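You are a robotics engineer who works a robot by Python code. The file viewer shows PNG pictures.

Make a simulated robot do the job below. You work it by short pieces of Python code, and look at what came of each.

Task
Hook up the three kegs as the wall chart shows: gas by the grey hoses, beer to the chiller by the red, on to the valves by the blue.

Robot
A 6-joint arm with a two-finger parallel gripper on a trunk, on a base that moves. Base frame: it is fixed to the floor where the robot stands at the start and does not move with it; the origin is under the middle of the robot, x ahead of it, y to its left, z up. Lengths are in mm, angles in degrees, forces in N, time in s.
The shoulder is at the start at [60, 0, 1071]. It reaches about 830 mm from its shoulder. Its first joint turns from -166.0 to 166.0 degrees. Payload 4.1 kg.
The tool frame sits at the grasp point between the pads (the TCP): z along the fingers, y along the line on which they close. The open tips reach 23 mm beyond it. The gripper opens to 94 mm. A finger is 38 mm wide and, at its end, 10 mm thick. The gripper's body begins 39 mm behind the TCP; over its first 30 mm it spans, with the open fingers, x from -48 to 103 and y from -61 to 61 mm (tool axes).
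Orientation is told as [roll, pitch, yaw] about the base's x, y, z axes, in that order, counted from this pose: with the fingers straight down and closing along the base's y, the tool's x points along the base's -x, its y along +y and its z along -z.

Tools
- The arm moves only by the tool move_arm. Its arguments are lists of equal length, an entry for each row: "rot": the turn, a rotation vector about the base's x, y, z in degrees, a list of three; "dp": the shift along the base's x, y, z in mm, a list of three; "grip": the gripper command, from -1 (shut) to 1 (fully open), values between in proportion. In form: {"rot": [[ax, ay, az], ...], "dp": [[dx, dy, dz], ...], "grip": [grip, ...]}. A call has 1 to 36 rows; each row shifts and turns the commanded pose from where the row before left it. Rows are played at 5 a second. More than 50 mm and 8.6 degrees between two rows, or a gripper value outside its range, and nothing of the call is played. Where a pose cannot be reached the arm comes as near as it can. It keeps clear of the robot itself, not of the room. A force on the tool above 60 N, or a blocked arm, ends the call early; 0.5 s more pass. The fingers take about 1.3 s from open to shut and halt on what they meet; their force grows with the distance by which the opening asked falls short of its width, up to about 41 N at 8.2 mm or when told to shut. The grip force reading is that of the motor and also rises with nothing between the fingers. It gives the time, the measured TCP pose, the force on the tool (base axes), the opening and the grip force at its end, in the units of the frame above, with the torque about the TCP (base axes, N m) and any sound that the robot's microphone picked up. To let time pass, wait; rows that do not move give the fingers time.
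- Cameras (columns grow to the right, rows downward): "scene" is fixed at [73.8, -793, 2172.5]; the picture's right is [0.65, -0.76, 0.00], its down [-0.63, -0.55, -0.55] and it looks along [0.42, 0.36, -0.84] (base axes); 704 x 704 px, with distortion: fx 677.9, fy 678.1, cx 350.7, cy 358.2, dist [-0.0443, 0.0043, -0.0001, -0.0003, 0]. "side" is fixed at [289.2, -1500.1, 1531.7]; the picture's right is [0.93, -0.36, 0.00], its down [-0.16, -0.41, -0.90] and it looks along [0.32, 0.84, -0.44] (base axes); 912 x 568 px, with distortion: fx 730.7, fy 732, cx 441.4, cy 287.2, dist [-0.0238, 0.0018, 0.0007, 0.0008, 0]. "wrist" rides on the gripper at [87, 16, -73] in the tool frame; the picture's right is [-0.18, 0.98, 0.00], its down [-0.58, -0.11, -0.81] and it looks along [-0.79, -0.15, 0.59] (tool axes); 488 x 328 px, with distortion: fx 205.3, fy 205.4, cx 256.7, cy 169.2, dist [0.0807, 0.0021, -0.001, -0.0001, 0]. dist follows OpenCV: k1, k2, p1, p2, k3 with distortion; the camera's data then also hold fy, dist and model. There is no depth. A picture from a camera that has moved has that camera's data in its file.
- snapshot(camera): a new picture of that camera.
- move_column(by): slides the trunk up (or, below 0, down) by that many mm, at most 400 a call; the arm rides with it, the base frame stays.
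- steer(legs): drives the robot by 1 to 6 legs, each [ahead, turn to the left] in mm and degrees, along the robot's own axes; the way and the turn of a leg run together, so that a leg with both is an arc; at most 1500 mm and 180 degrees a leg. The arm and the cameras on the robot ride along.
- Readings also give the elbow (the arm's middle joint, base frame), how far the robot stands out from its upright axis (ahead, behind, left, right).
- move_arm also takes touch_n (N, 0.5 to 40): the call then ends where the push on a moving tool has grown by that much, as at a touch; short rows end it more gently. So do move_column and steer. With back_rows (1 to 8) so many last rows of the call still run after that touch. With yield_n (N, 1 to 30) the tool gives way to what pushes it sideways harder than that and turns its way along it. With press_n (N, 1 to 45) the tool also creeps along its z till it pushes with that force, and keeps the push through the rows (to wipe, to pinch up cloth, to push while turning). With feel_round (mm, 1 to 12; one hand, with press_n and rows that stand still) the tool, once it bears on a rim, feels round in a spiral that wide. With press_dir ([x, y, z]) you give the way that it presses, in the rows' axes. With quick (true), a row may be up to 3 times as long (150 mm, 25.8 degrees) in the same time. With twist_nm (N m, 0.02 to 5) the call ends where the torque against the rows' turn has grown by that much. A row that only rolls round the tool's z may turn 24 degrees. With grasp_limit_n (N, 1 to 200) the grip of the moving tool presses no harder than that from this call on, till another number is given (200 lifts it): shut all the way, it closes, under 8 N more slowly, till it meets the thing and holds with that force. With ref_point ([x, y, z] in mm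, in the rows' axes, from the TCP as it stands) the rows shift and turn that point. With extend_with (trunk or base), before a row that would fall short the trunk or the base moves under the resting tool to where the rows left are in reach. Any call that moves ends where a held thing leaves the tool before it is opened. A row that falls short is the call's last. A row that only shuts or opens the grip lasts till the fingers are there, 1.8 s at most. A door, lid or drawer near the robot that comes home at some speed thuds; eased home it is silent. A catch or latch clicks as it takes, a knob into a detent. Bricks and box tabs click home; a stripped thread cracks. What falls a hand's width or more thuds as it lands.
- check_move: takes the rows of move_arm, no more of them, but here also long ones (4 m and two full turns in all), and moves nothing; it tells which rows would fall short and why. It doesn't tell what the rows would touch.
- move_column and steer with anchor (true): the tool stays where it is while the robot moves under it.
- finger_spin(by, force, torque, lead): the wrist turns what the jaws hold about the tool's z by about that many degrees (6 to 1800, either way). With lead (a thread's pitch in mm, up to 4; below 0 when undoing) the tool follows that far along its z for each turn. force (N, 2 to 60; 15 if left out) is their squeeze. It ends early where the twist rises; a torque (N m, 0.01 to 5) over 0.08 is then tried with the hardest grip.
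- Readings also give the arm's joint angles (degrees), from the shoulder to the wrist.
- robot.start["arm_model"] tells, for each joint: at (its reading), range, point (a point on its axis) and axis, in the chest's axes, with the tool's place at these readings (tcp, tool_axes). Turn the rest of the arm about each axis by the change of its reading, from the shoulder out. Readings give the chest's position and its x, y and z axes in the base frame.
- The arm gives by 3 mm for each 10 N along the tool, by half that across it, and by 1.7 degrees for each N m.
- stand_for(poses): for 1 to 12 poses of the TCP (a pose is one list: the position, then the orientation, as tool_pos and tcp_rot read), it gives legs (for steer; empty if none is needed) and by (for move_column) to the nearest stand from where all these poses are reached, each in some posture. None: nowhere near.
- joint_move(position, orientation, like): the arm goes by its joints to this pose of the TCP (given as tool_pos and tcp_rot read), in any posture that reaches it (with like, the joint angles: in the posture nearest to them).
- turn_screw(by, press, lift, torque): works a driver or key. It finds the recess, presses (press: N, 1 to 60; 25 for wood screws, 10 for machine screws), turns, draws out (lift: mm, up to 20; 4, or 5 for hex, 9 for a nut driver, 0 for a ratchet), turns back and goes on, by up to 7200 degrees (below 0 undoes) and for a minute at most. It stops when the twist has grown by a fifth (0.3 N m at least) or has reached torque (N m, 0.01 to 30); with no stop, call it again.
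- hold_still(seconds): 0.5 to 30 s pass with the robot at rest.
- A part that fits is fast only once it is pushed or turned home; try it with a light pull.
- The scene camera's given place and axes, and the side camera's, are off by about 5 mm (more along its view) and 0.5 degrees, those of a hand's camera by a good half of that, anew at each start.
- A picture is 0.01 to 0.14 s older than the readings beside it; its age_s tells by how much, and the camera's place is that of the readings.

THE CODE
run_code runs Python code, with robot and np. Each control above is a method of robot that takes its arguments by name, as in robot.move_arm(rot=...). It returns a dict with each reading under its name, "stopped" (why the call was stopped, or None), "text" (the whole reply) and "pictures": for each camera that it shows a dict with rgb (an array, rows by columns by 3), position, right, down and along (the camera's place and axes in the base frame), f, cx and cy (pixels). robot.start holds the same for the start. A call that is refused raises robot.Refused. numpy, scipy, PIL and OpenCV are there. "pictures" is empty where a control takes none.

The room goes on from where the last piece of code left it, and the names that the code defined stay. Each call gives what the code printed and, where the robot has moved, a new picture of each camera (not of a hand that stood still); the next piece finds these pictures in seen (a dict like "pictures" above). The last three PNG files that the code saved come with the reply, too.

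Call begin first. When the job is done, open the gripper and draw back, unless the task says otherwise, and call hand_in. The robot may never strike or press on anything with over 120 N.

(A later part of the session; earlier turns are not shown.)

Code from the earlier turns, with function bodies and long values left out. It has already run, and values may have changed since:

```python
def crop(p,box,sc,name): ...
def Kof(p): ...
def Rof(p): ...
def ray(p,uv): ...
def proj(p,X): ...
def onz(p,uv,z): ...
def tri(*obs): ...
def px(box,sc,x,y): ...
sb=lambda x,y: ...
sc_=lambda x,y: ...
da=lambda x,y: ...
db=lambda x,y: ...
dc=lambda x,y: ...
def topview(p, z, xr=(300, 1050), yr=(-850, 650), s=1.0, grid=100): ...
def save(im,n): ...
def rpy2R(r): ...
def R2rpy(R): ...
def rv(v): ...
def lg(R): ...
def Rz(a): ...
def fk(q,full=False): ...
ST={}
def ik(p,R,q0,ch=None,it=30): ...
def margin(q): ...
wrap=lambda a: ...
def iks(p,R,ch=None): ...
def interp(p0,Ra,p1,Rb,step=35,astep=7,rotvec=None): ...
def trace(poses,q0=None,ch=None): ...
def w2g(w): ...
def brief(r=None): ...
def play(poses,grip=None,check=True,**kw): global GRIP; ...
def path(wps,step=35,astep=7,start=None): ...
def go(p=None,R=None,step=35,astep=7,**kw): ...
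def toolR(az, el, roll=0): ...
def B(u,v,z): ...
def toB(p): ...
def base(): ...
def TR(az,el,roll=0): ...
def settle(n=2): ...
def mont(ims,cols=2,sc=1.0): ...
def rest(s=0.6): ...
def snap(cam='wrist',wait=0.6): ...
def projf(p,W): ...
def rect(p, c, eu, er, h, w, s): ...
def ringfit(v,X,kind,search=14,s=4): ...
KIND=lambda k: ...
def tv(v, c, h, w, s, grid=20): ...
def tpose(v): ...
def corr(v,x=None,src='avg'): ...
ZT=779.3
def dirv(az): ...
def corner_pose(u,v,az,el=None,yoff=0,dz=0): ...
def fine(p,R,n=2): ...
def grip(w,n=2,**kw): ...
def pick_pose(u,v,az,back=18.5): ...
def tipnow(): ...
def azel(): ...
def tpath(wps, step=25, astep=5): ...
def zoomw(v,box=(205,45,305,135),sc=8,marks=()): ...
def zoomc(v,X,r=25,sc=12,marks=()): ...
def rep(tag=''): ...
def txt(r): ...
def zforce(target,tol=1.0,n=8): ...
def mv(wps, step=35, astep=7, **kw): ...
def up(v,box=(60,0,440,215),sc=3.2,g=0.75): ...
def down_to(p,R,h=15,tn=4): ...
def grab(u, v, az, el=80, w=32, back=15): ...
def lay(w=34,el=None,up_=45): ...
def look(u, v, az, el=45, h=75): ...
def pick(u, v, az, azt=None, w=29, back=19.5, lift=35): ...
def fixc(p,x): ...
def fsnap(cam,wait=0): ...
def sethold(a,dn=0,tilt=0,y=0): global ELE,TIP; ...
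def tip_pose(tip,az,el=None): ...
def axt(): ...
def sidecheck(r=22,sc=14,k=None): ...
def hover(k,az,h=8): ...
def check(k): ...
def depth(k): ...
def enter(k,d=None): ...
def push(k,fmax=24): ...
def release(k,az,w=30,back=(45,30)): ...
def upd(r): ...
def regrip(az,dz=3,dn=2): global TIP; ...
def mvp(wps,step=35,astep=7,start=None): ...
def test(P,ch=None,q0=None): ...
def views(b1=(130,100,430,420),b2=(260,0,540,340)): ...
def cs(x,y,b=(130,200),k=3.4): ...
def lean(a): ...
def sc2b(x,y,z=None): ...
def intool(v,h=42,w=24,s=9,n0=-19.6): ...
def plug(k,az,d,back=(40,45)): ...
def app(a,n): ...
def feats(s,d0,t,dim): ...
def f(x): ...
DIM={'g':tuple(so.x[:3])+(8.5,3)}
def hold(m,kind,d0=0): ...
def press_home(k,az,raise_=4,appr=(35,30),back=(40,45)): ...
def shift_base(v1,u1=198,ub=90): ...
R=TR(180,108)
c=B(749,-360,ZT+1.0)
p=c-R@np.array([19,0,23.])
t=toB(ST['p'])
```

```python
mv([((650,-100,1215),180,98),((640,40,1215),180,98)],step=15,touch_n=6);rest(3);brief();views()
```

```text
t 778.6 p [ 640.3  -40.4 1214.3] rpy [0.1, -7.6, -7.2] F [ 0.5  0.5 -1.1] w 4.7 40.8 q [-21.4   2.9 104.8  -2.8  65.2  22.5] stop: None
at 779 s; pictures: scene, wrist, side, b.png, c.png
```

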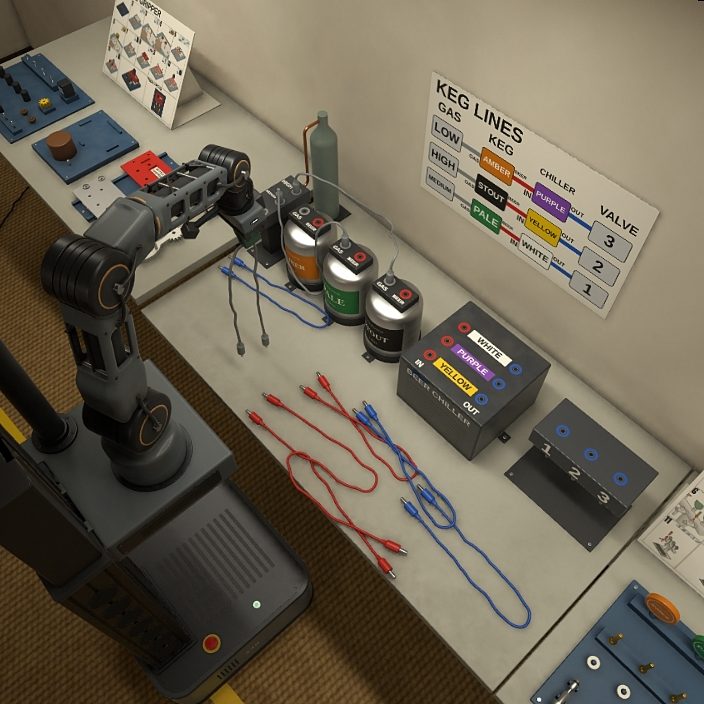

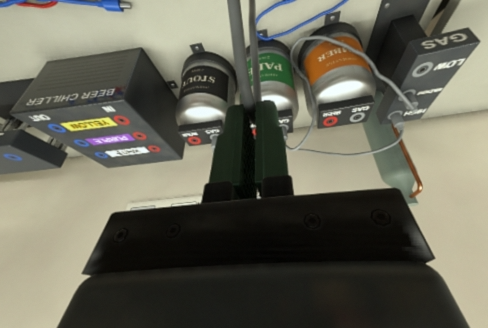

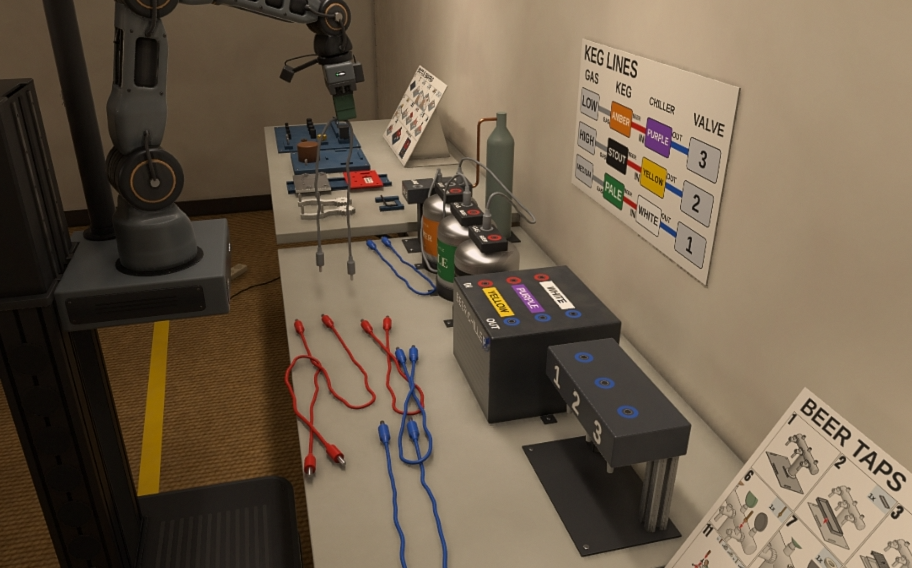

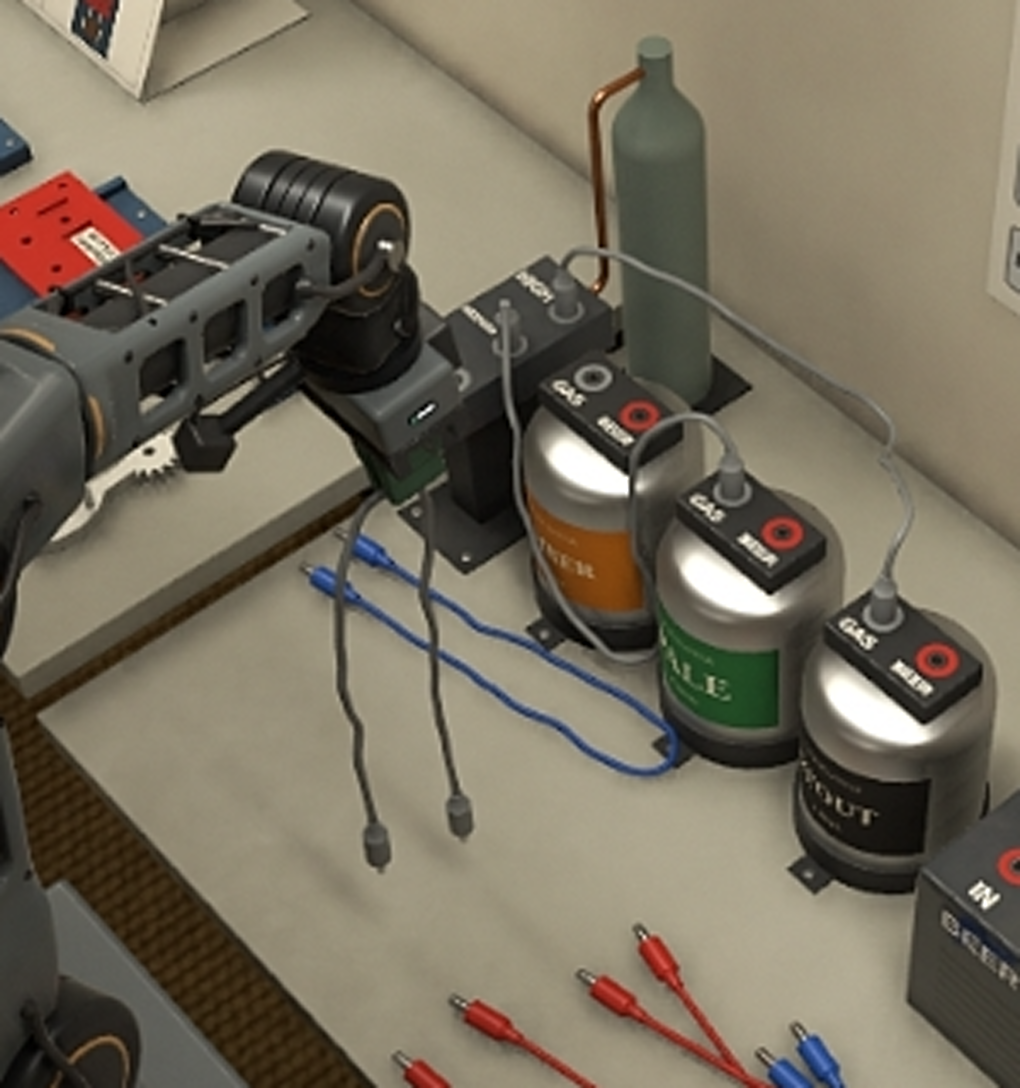

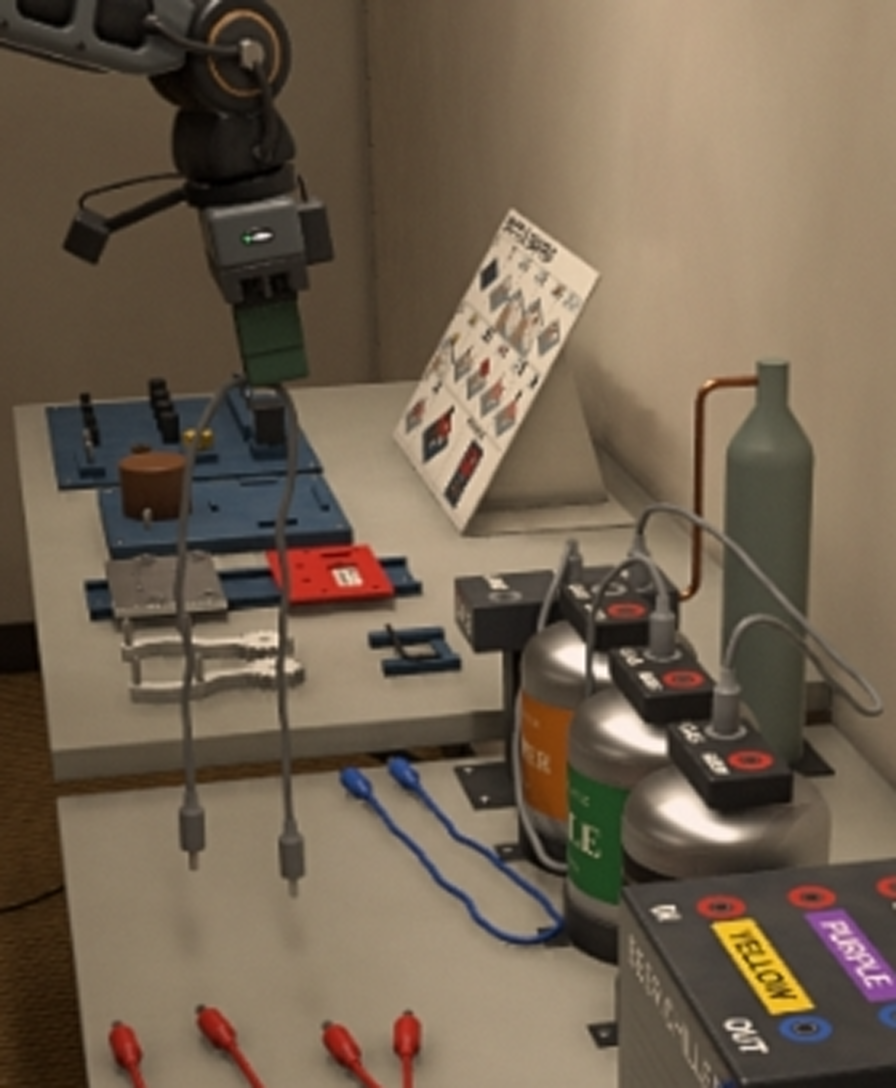

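```python
for (u,v,az) in [(590,30,270),(660,30,270),(600,30,250),(600,30,290)]:
    p,R=corner_pose(u,v+20,az)
    print(u,v,az,end=' ');test(mvp([((u,v+60,1000),az,60),(toB(p),az,28)]))
```

```text
590 30 270 err 0.0 marg [119.9  43.3  37.1 123.2  38.5 139.3] jump 8.0 end [-44.1  74.7  85.5 -40.8  76.5 -14.5]
660 30 270 err 0.0 marg [125.4  37.9  42.3 119.8  32.9 132.7] jump 8.0 end [-38.6  80.1  70.3 -44.2  82.1 -23. ]
600 30 250 err 0.0 marg [126.1  38.9  40.9 135.9  28.7 148.8] jump 8.0 end [-37.9  79.1  72.9 -28.1  86.3 -14.5]
600 30 290 err 0.0 marg [116.4  46.2  32.8 106.7  46.5 128.9] jump 8.0 end [-47.6  71.8  95.2 -57.3  68.5 -12.3]
at 779 s; pictures: none, as the robot has not moved
```

```python
mv([((630,30,1150),180,98),((630,75,1110),180,95),((630,150,1040),180,90),((630,220,960),180,90)],step=10,touch_n=6);rest(1);brief();views()
```

```text
t 794.4 p [652.1 140.4 958.7] rpy [0.0, 0.1, -7.1] F [-0.9  0.2 -1. ] w 4.7 40.8 q [-41.   41.5  95.6   0.1  42.9  40.9] stop: None
at 796 s; pictures: scene, wrist, side, b.png, c.png
```

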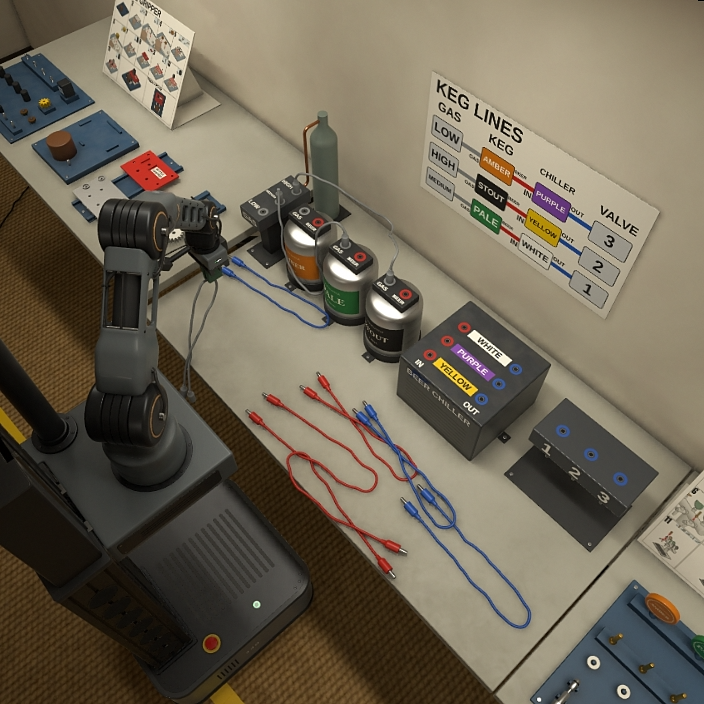

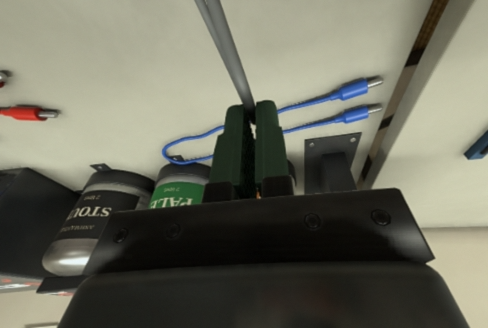

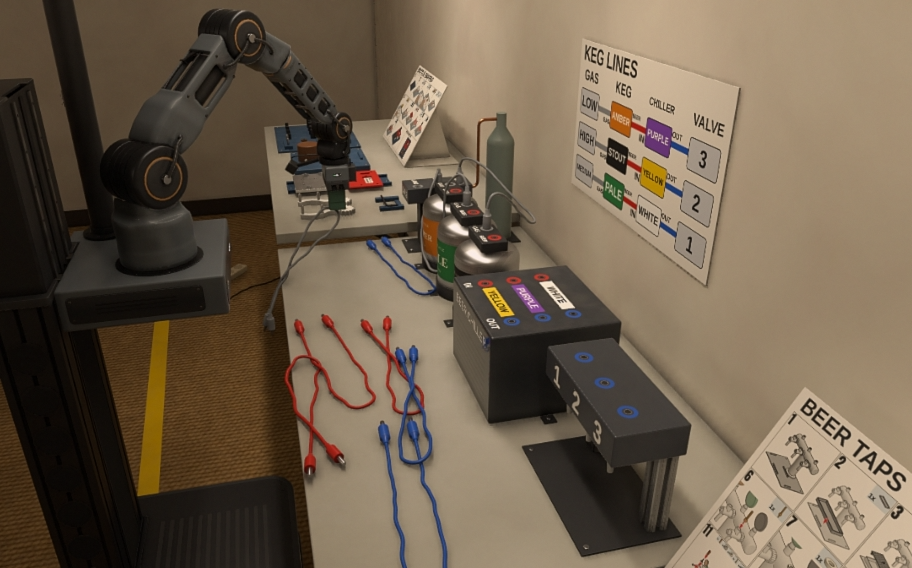

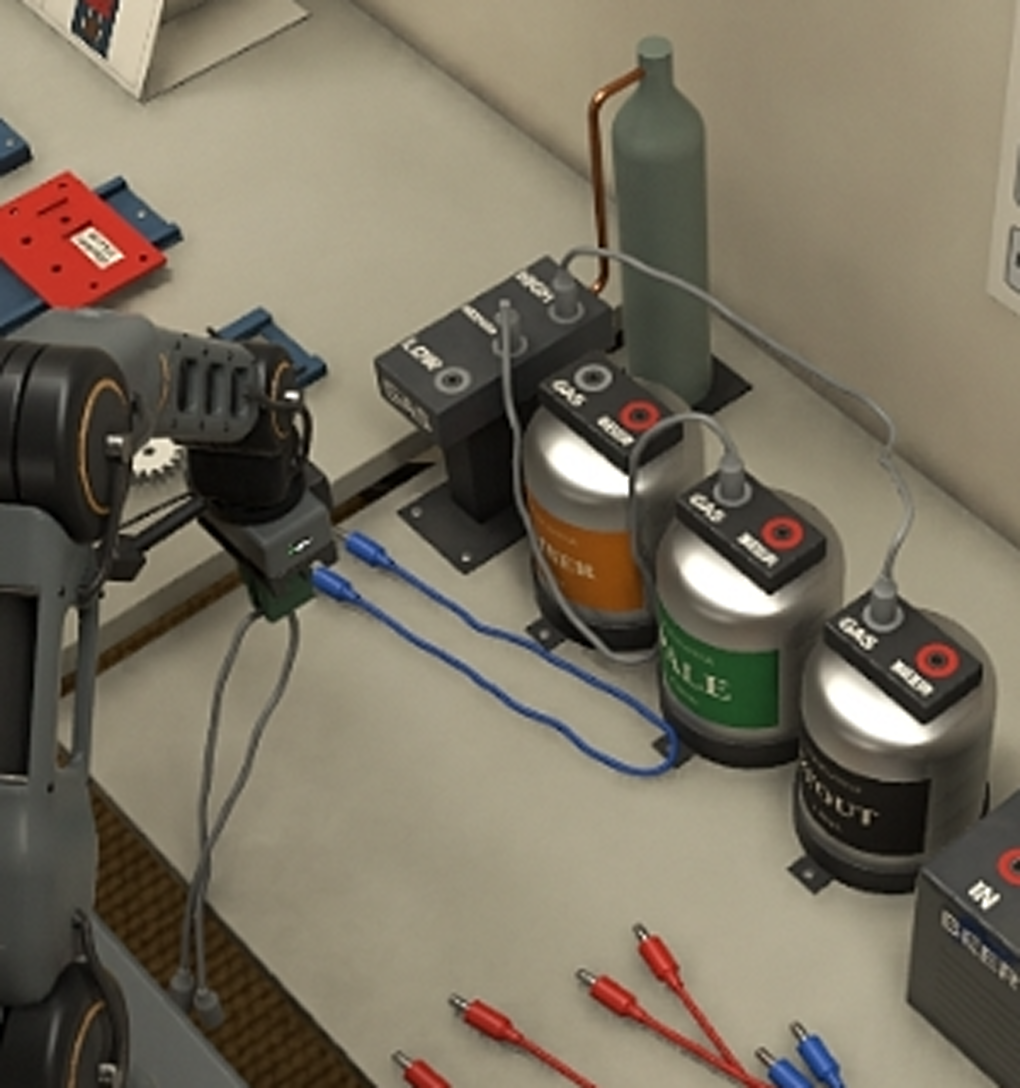

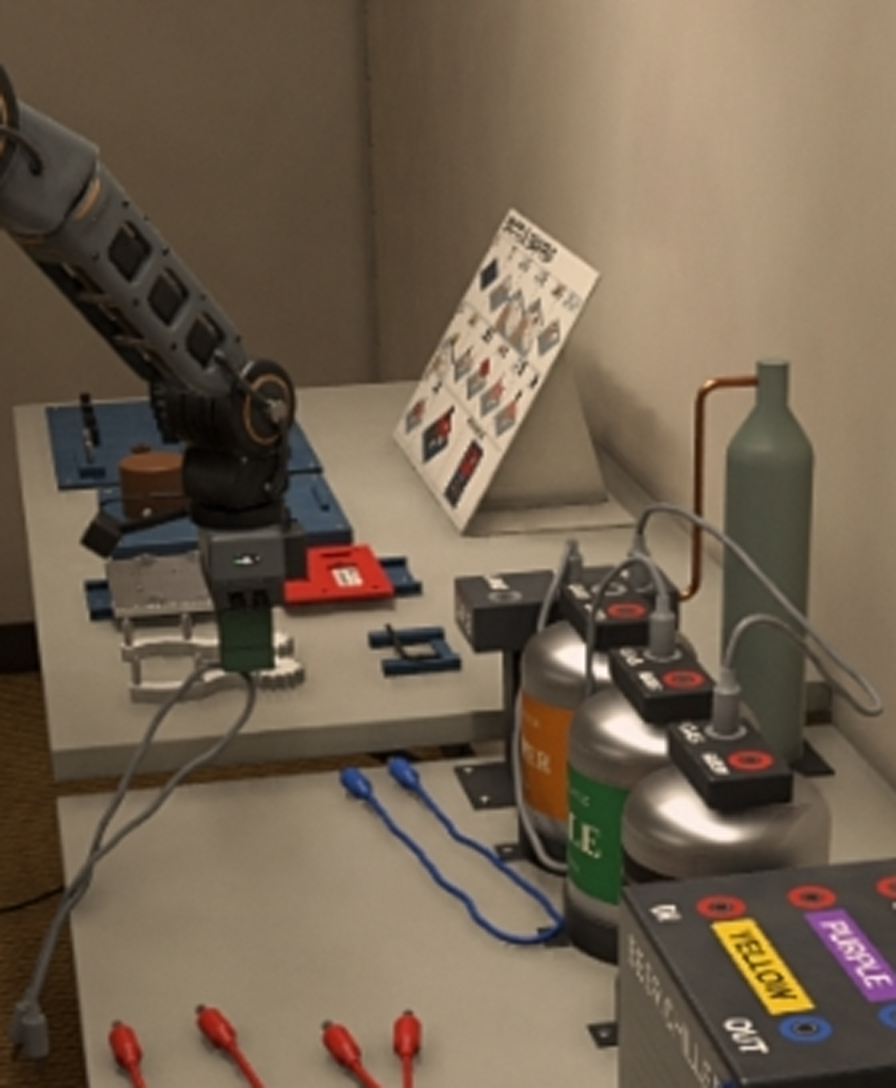

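```python
mv([((600,170,1050),180,92),((590,130,1150),180,95),((610,100,1220),180,98)],step=10,touch_n=5);rest(3);brief();views()
```

```text
t 811.4 p [ 617.    24.  1221.8] rpy [0.1, -8.2, -7.1] F [ 0.  -0.7  0.4] w 4.7 40.7 q [-31.8   2.3 104.6  -4.4  66.1  33.2] stop: None
at 814 s; pictures: scene, wrist, side, b.png, c.png
```

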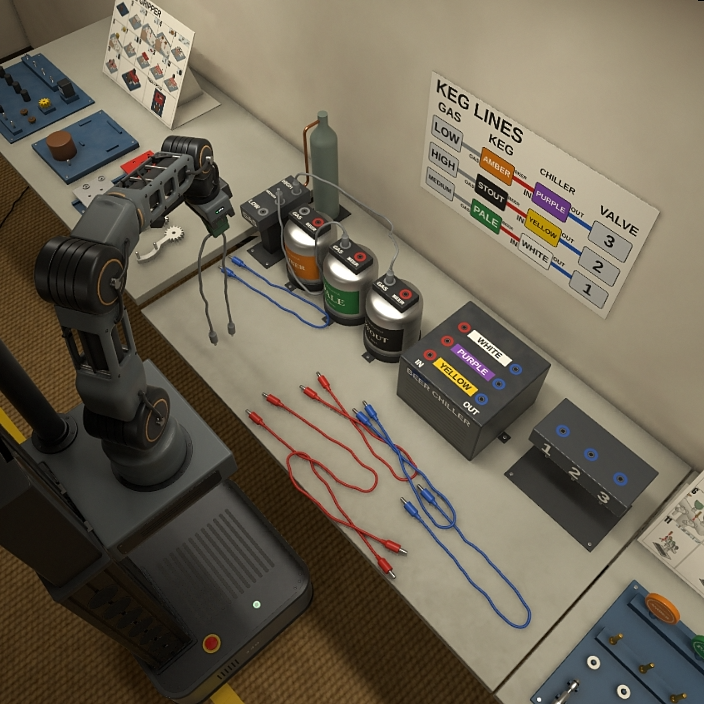

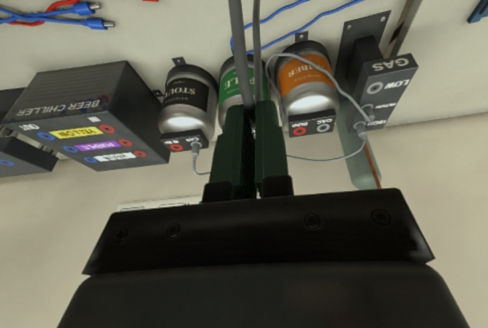

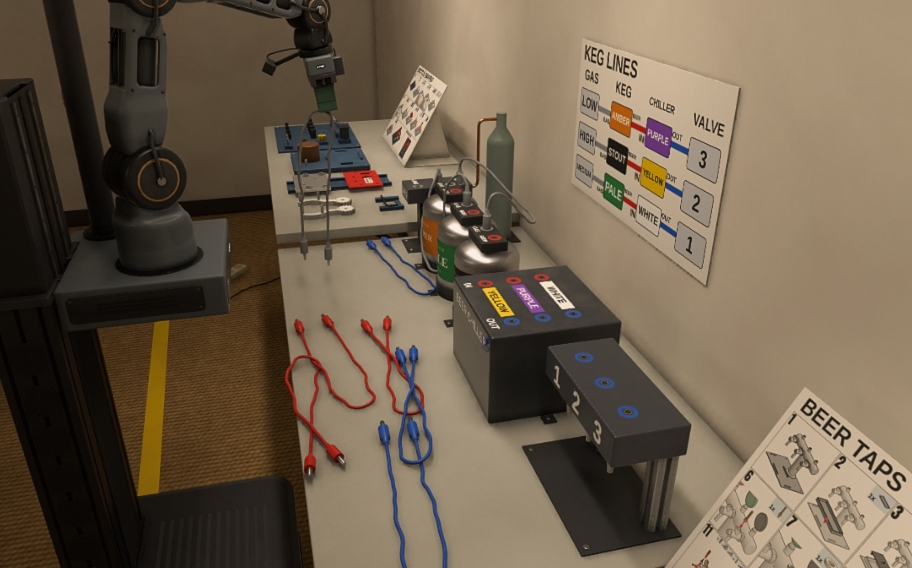

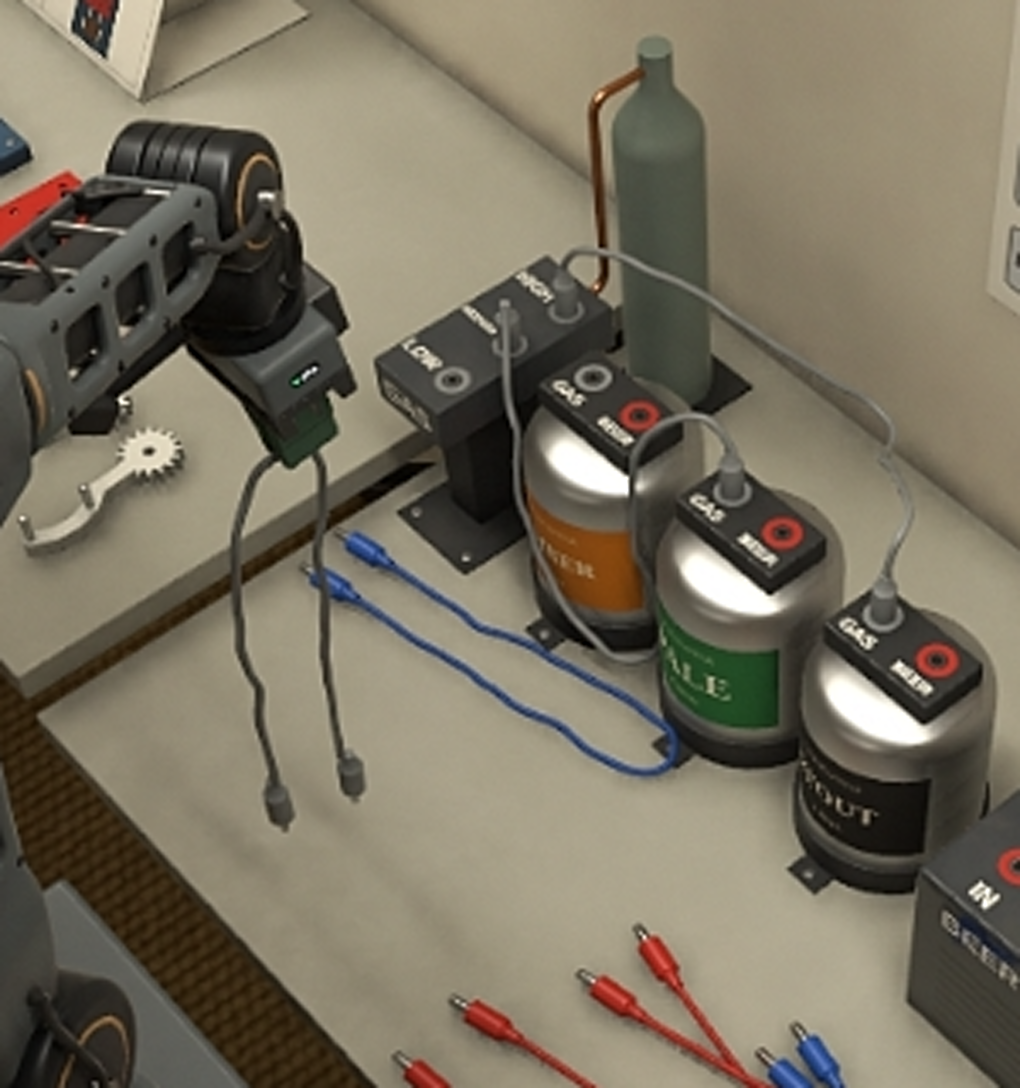

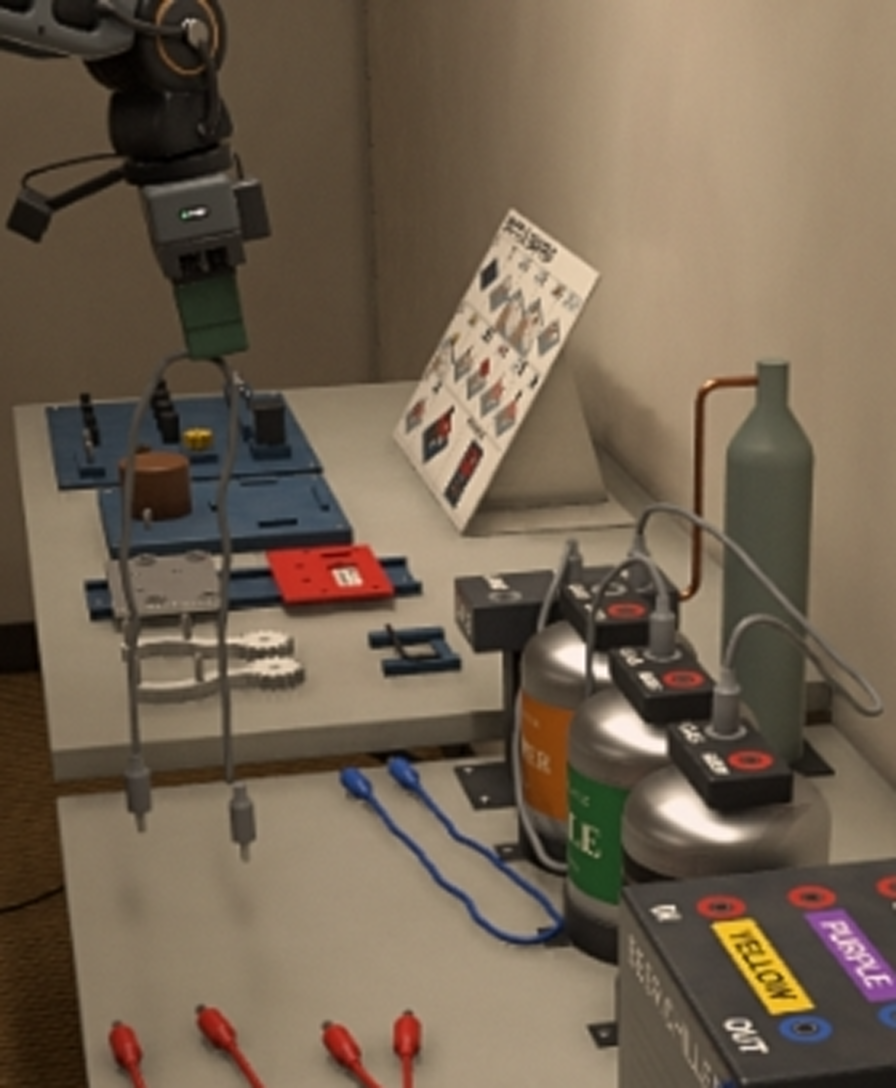

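```python
a=fsnap('scene');b=fsnap('side')
try:
    print(toB(tri([(a,(213.5,344)),(b,(304.3,260))])))
except Exception as e: print(e)
mv([((660,-5,1220),180,98)],step=12,touch_n=6);rest(3)
mv([((660,-5,1165),180,98)],step=8,touch_n=6);rest(1);brief();views()
```

```text
setting an array element with a sequence. The requested array has an inhomogeneous shape after 3 dimensions. The detected shape was (1, 1, 2) + inhomogeneous part.
t 830.4 p [ 654.8  -87.8 1164.6] rpy [-0.2, -7.9, -7.1] F [ 0.4 -0.7 -1.4] w 4.7 40.9 q [-14.3   6.1 109.8  -2.4  56.6  15.4] stop: None
at 833 s; pictures: scene, wrist, side, b.png, c.png
```

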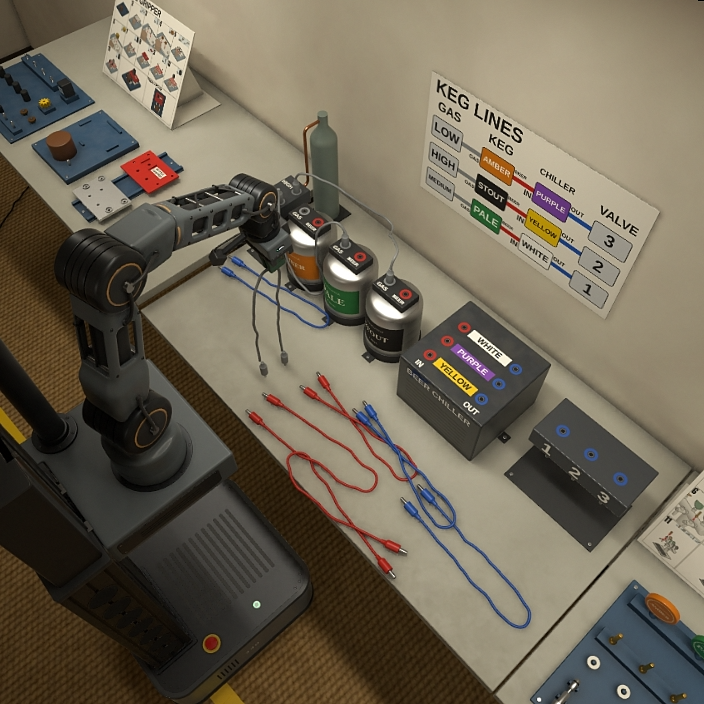

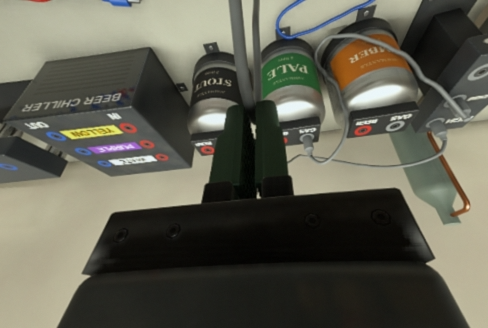

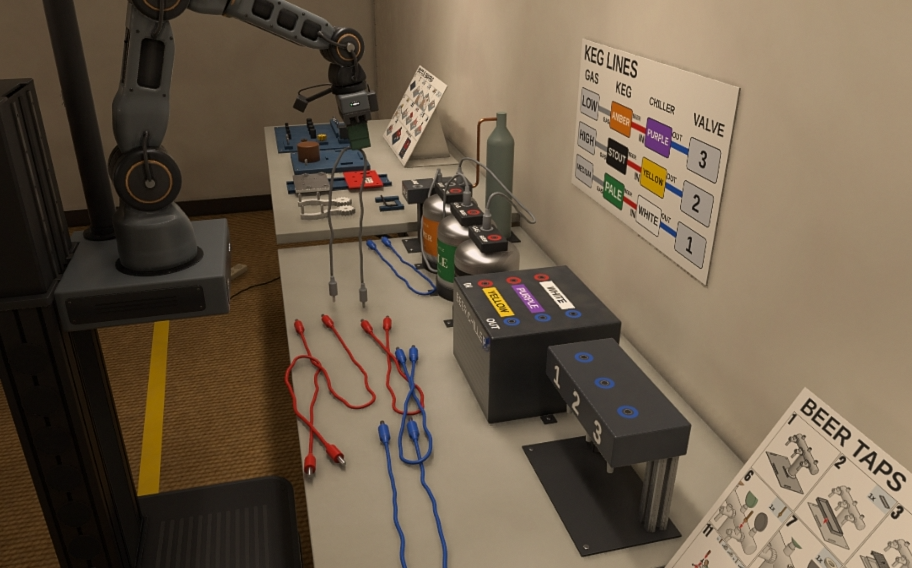

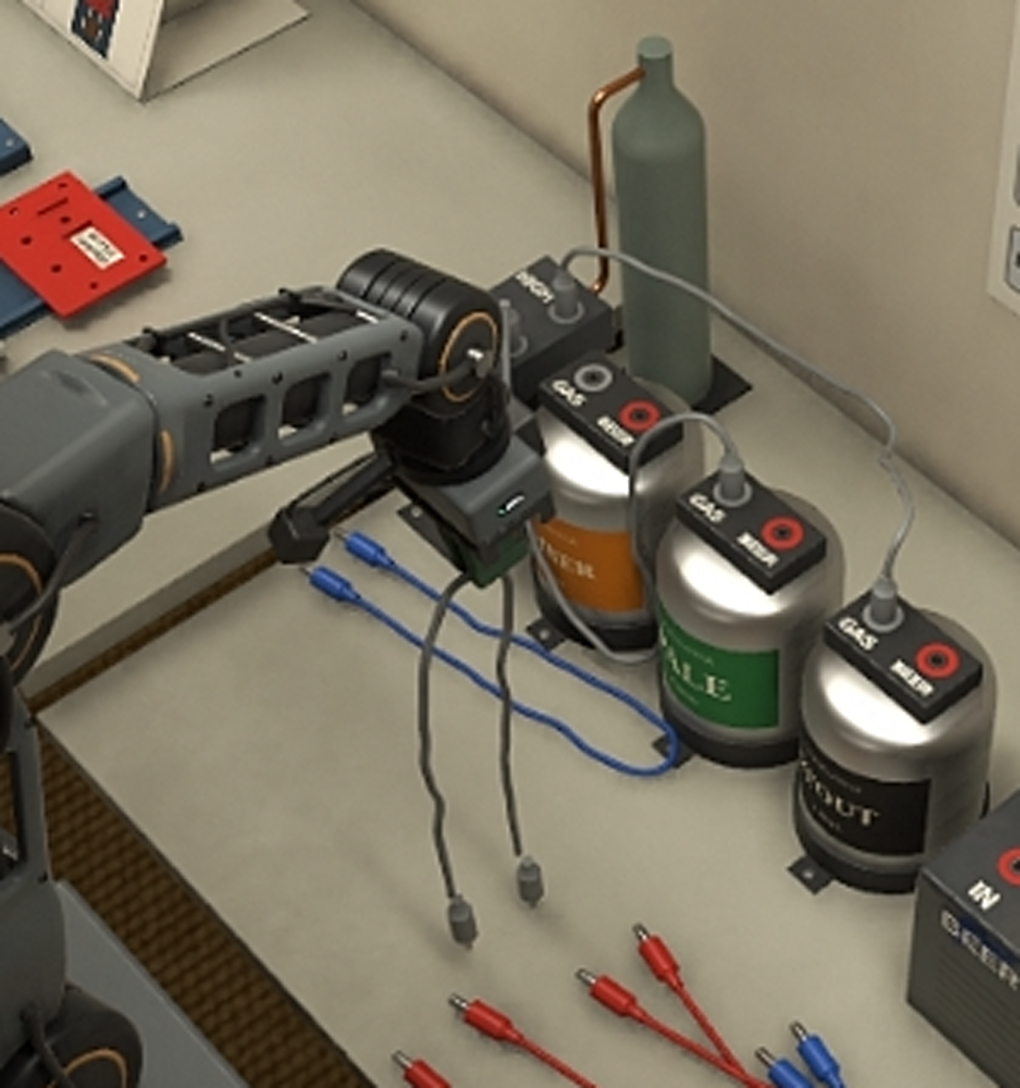

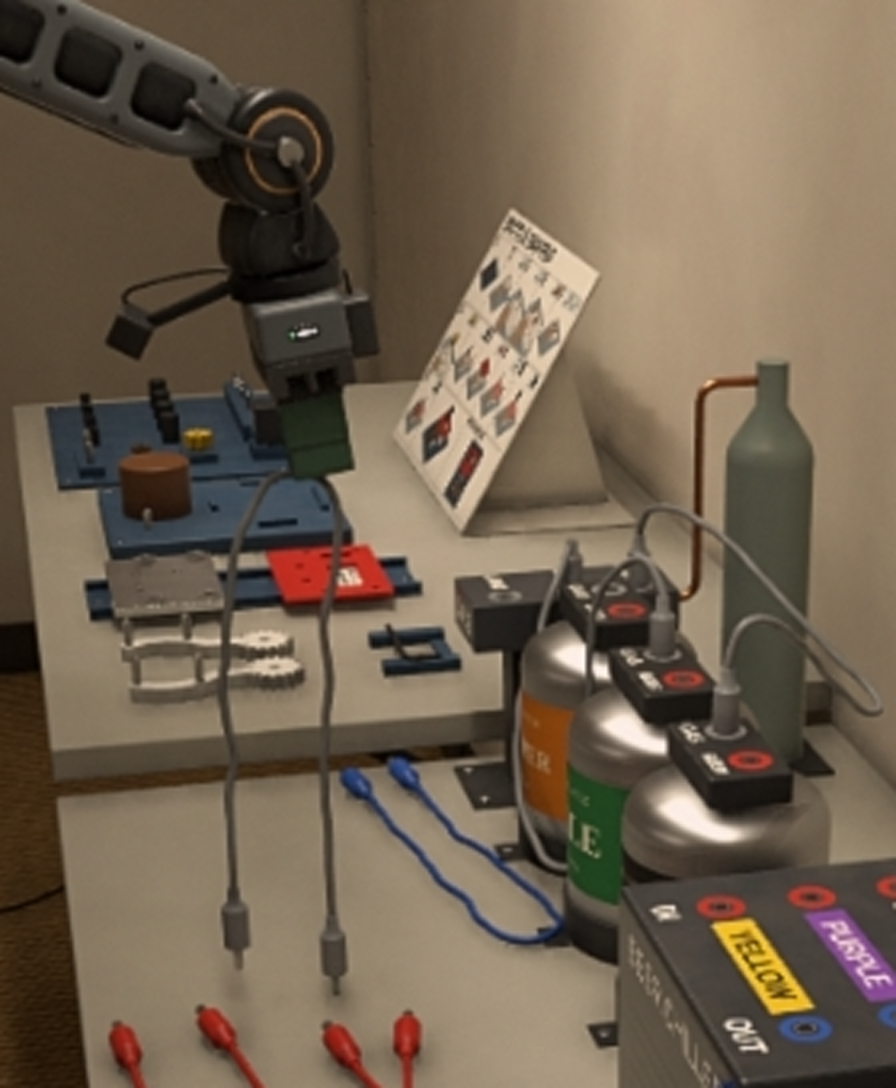

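```python
mv([((660,10,1148),180,98),((660,60,1136),180,98),((662,130,1118),180,98),((664,205,1078),180,98),((666,270,1020),180,98)],step=10,touch_n=6);rest(1);brief();views()
```

```text
t 850.8 p [ 693.6  185.8 1022.4] rpy [0.3, -8.3, -7.1] F [-0.1  0.  -0.8] w 4.7 41.7 q [-44.3  41.3  83.4  -7.2  49.4  48.6] stop: None
at 853 s; pictures: scene, wrist, side, b.png, c.png
```

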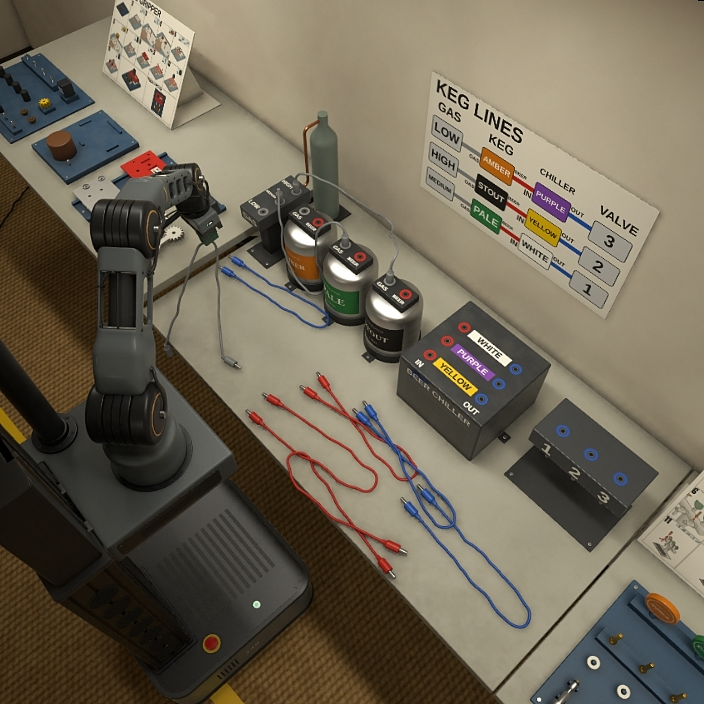

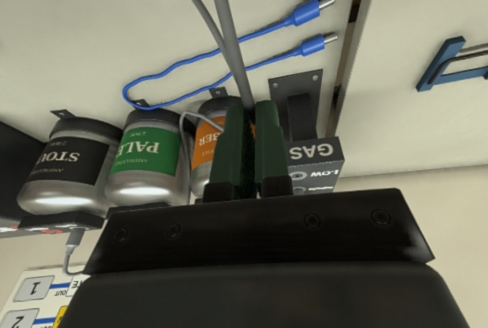

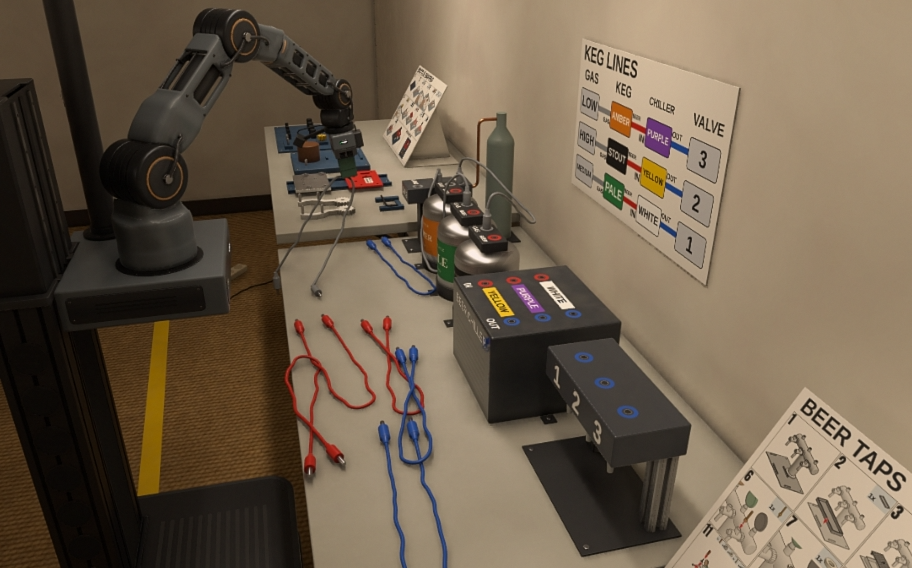

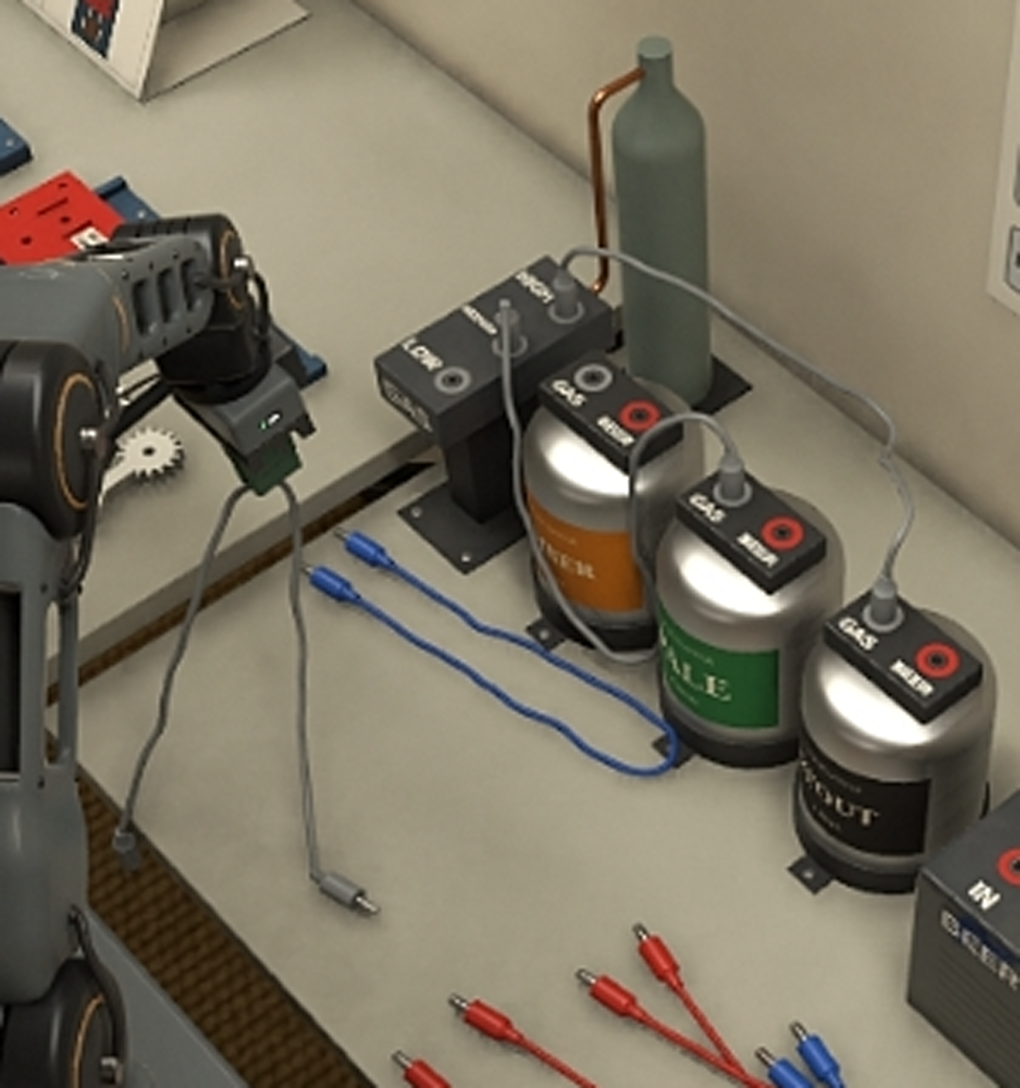

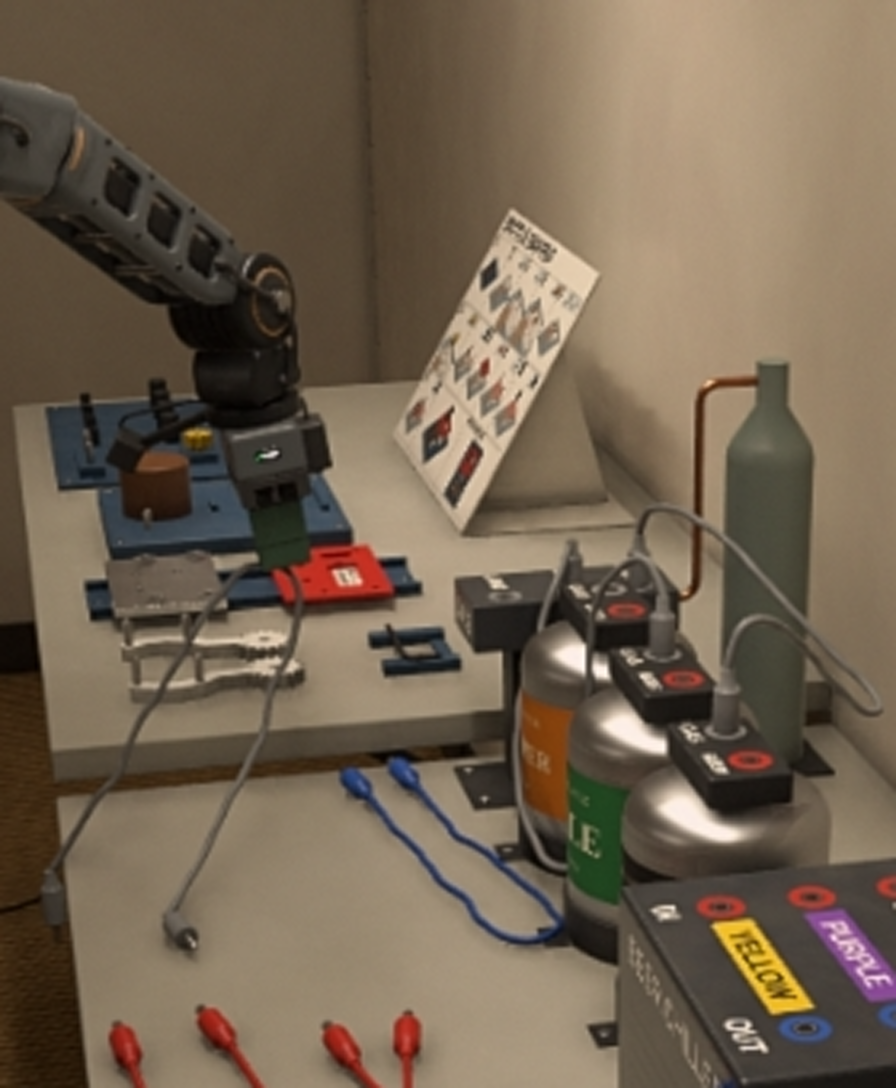

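```python
mv([((675,265,1085),185,100),((675,260,1095),205,102)],step=8,astep=3,touch_n=5);rest(1.5);brief();views()
```

```text
t 862.8 p [ 702.   175.5 1093.6] rpy [-0.1, -11.7, 17.8] F [ 0.3  0.  -1.2] w 4.7 41.2 q [-42.3  33.   84.4  -4.6  51.5  19.9] stop: None
at 863 s; pictures: scene, wrist, side, b.png, c.png
```

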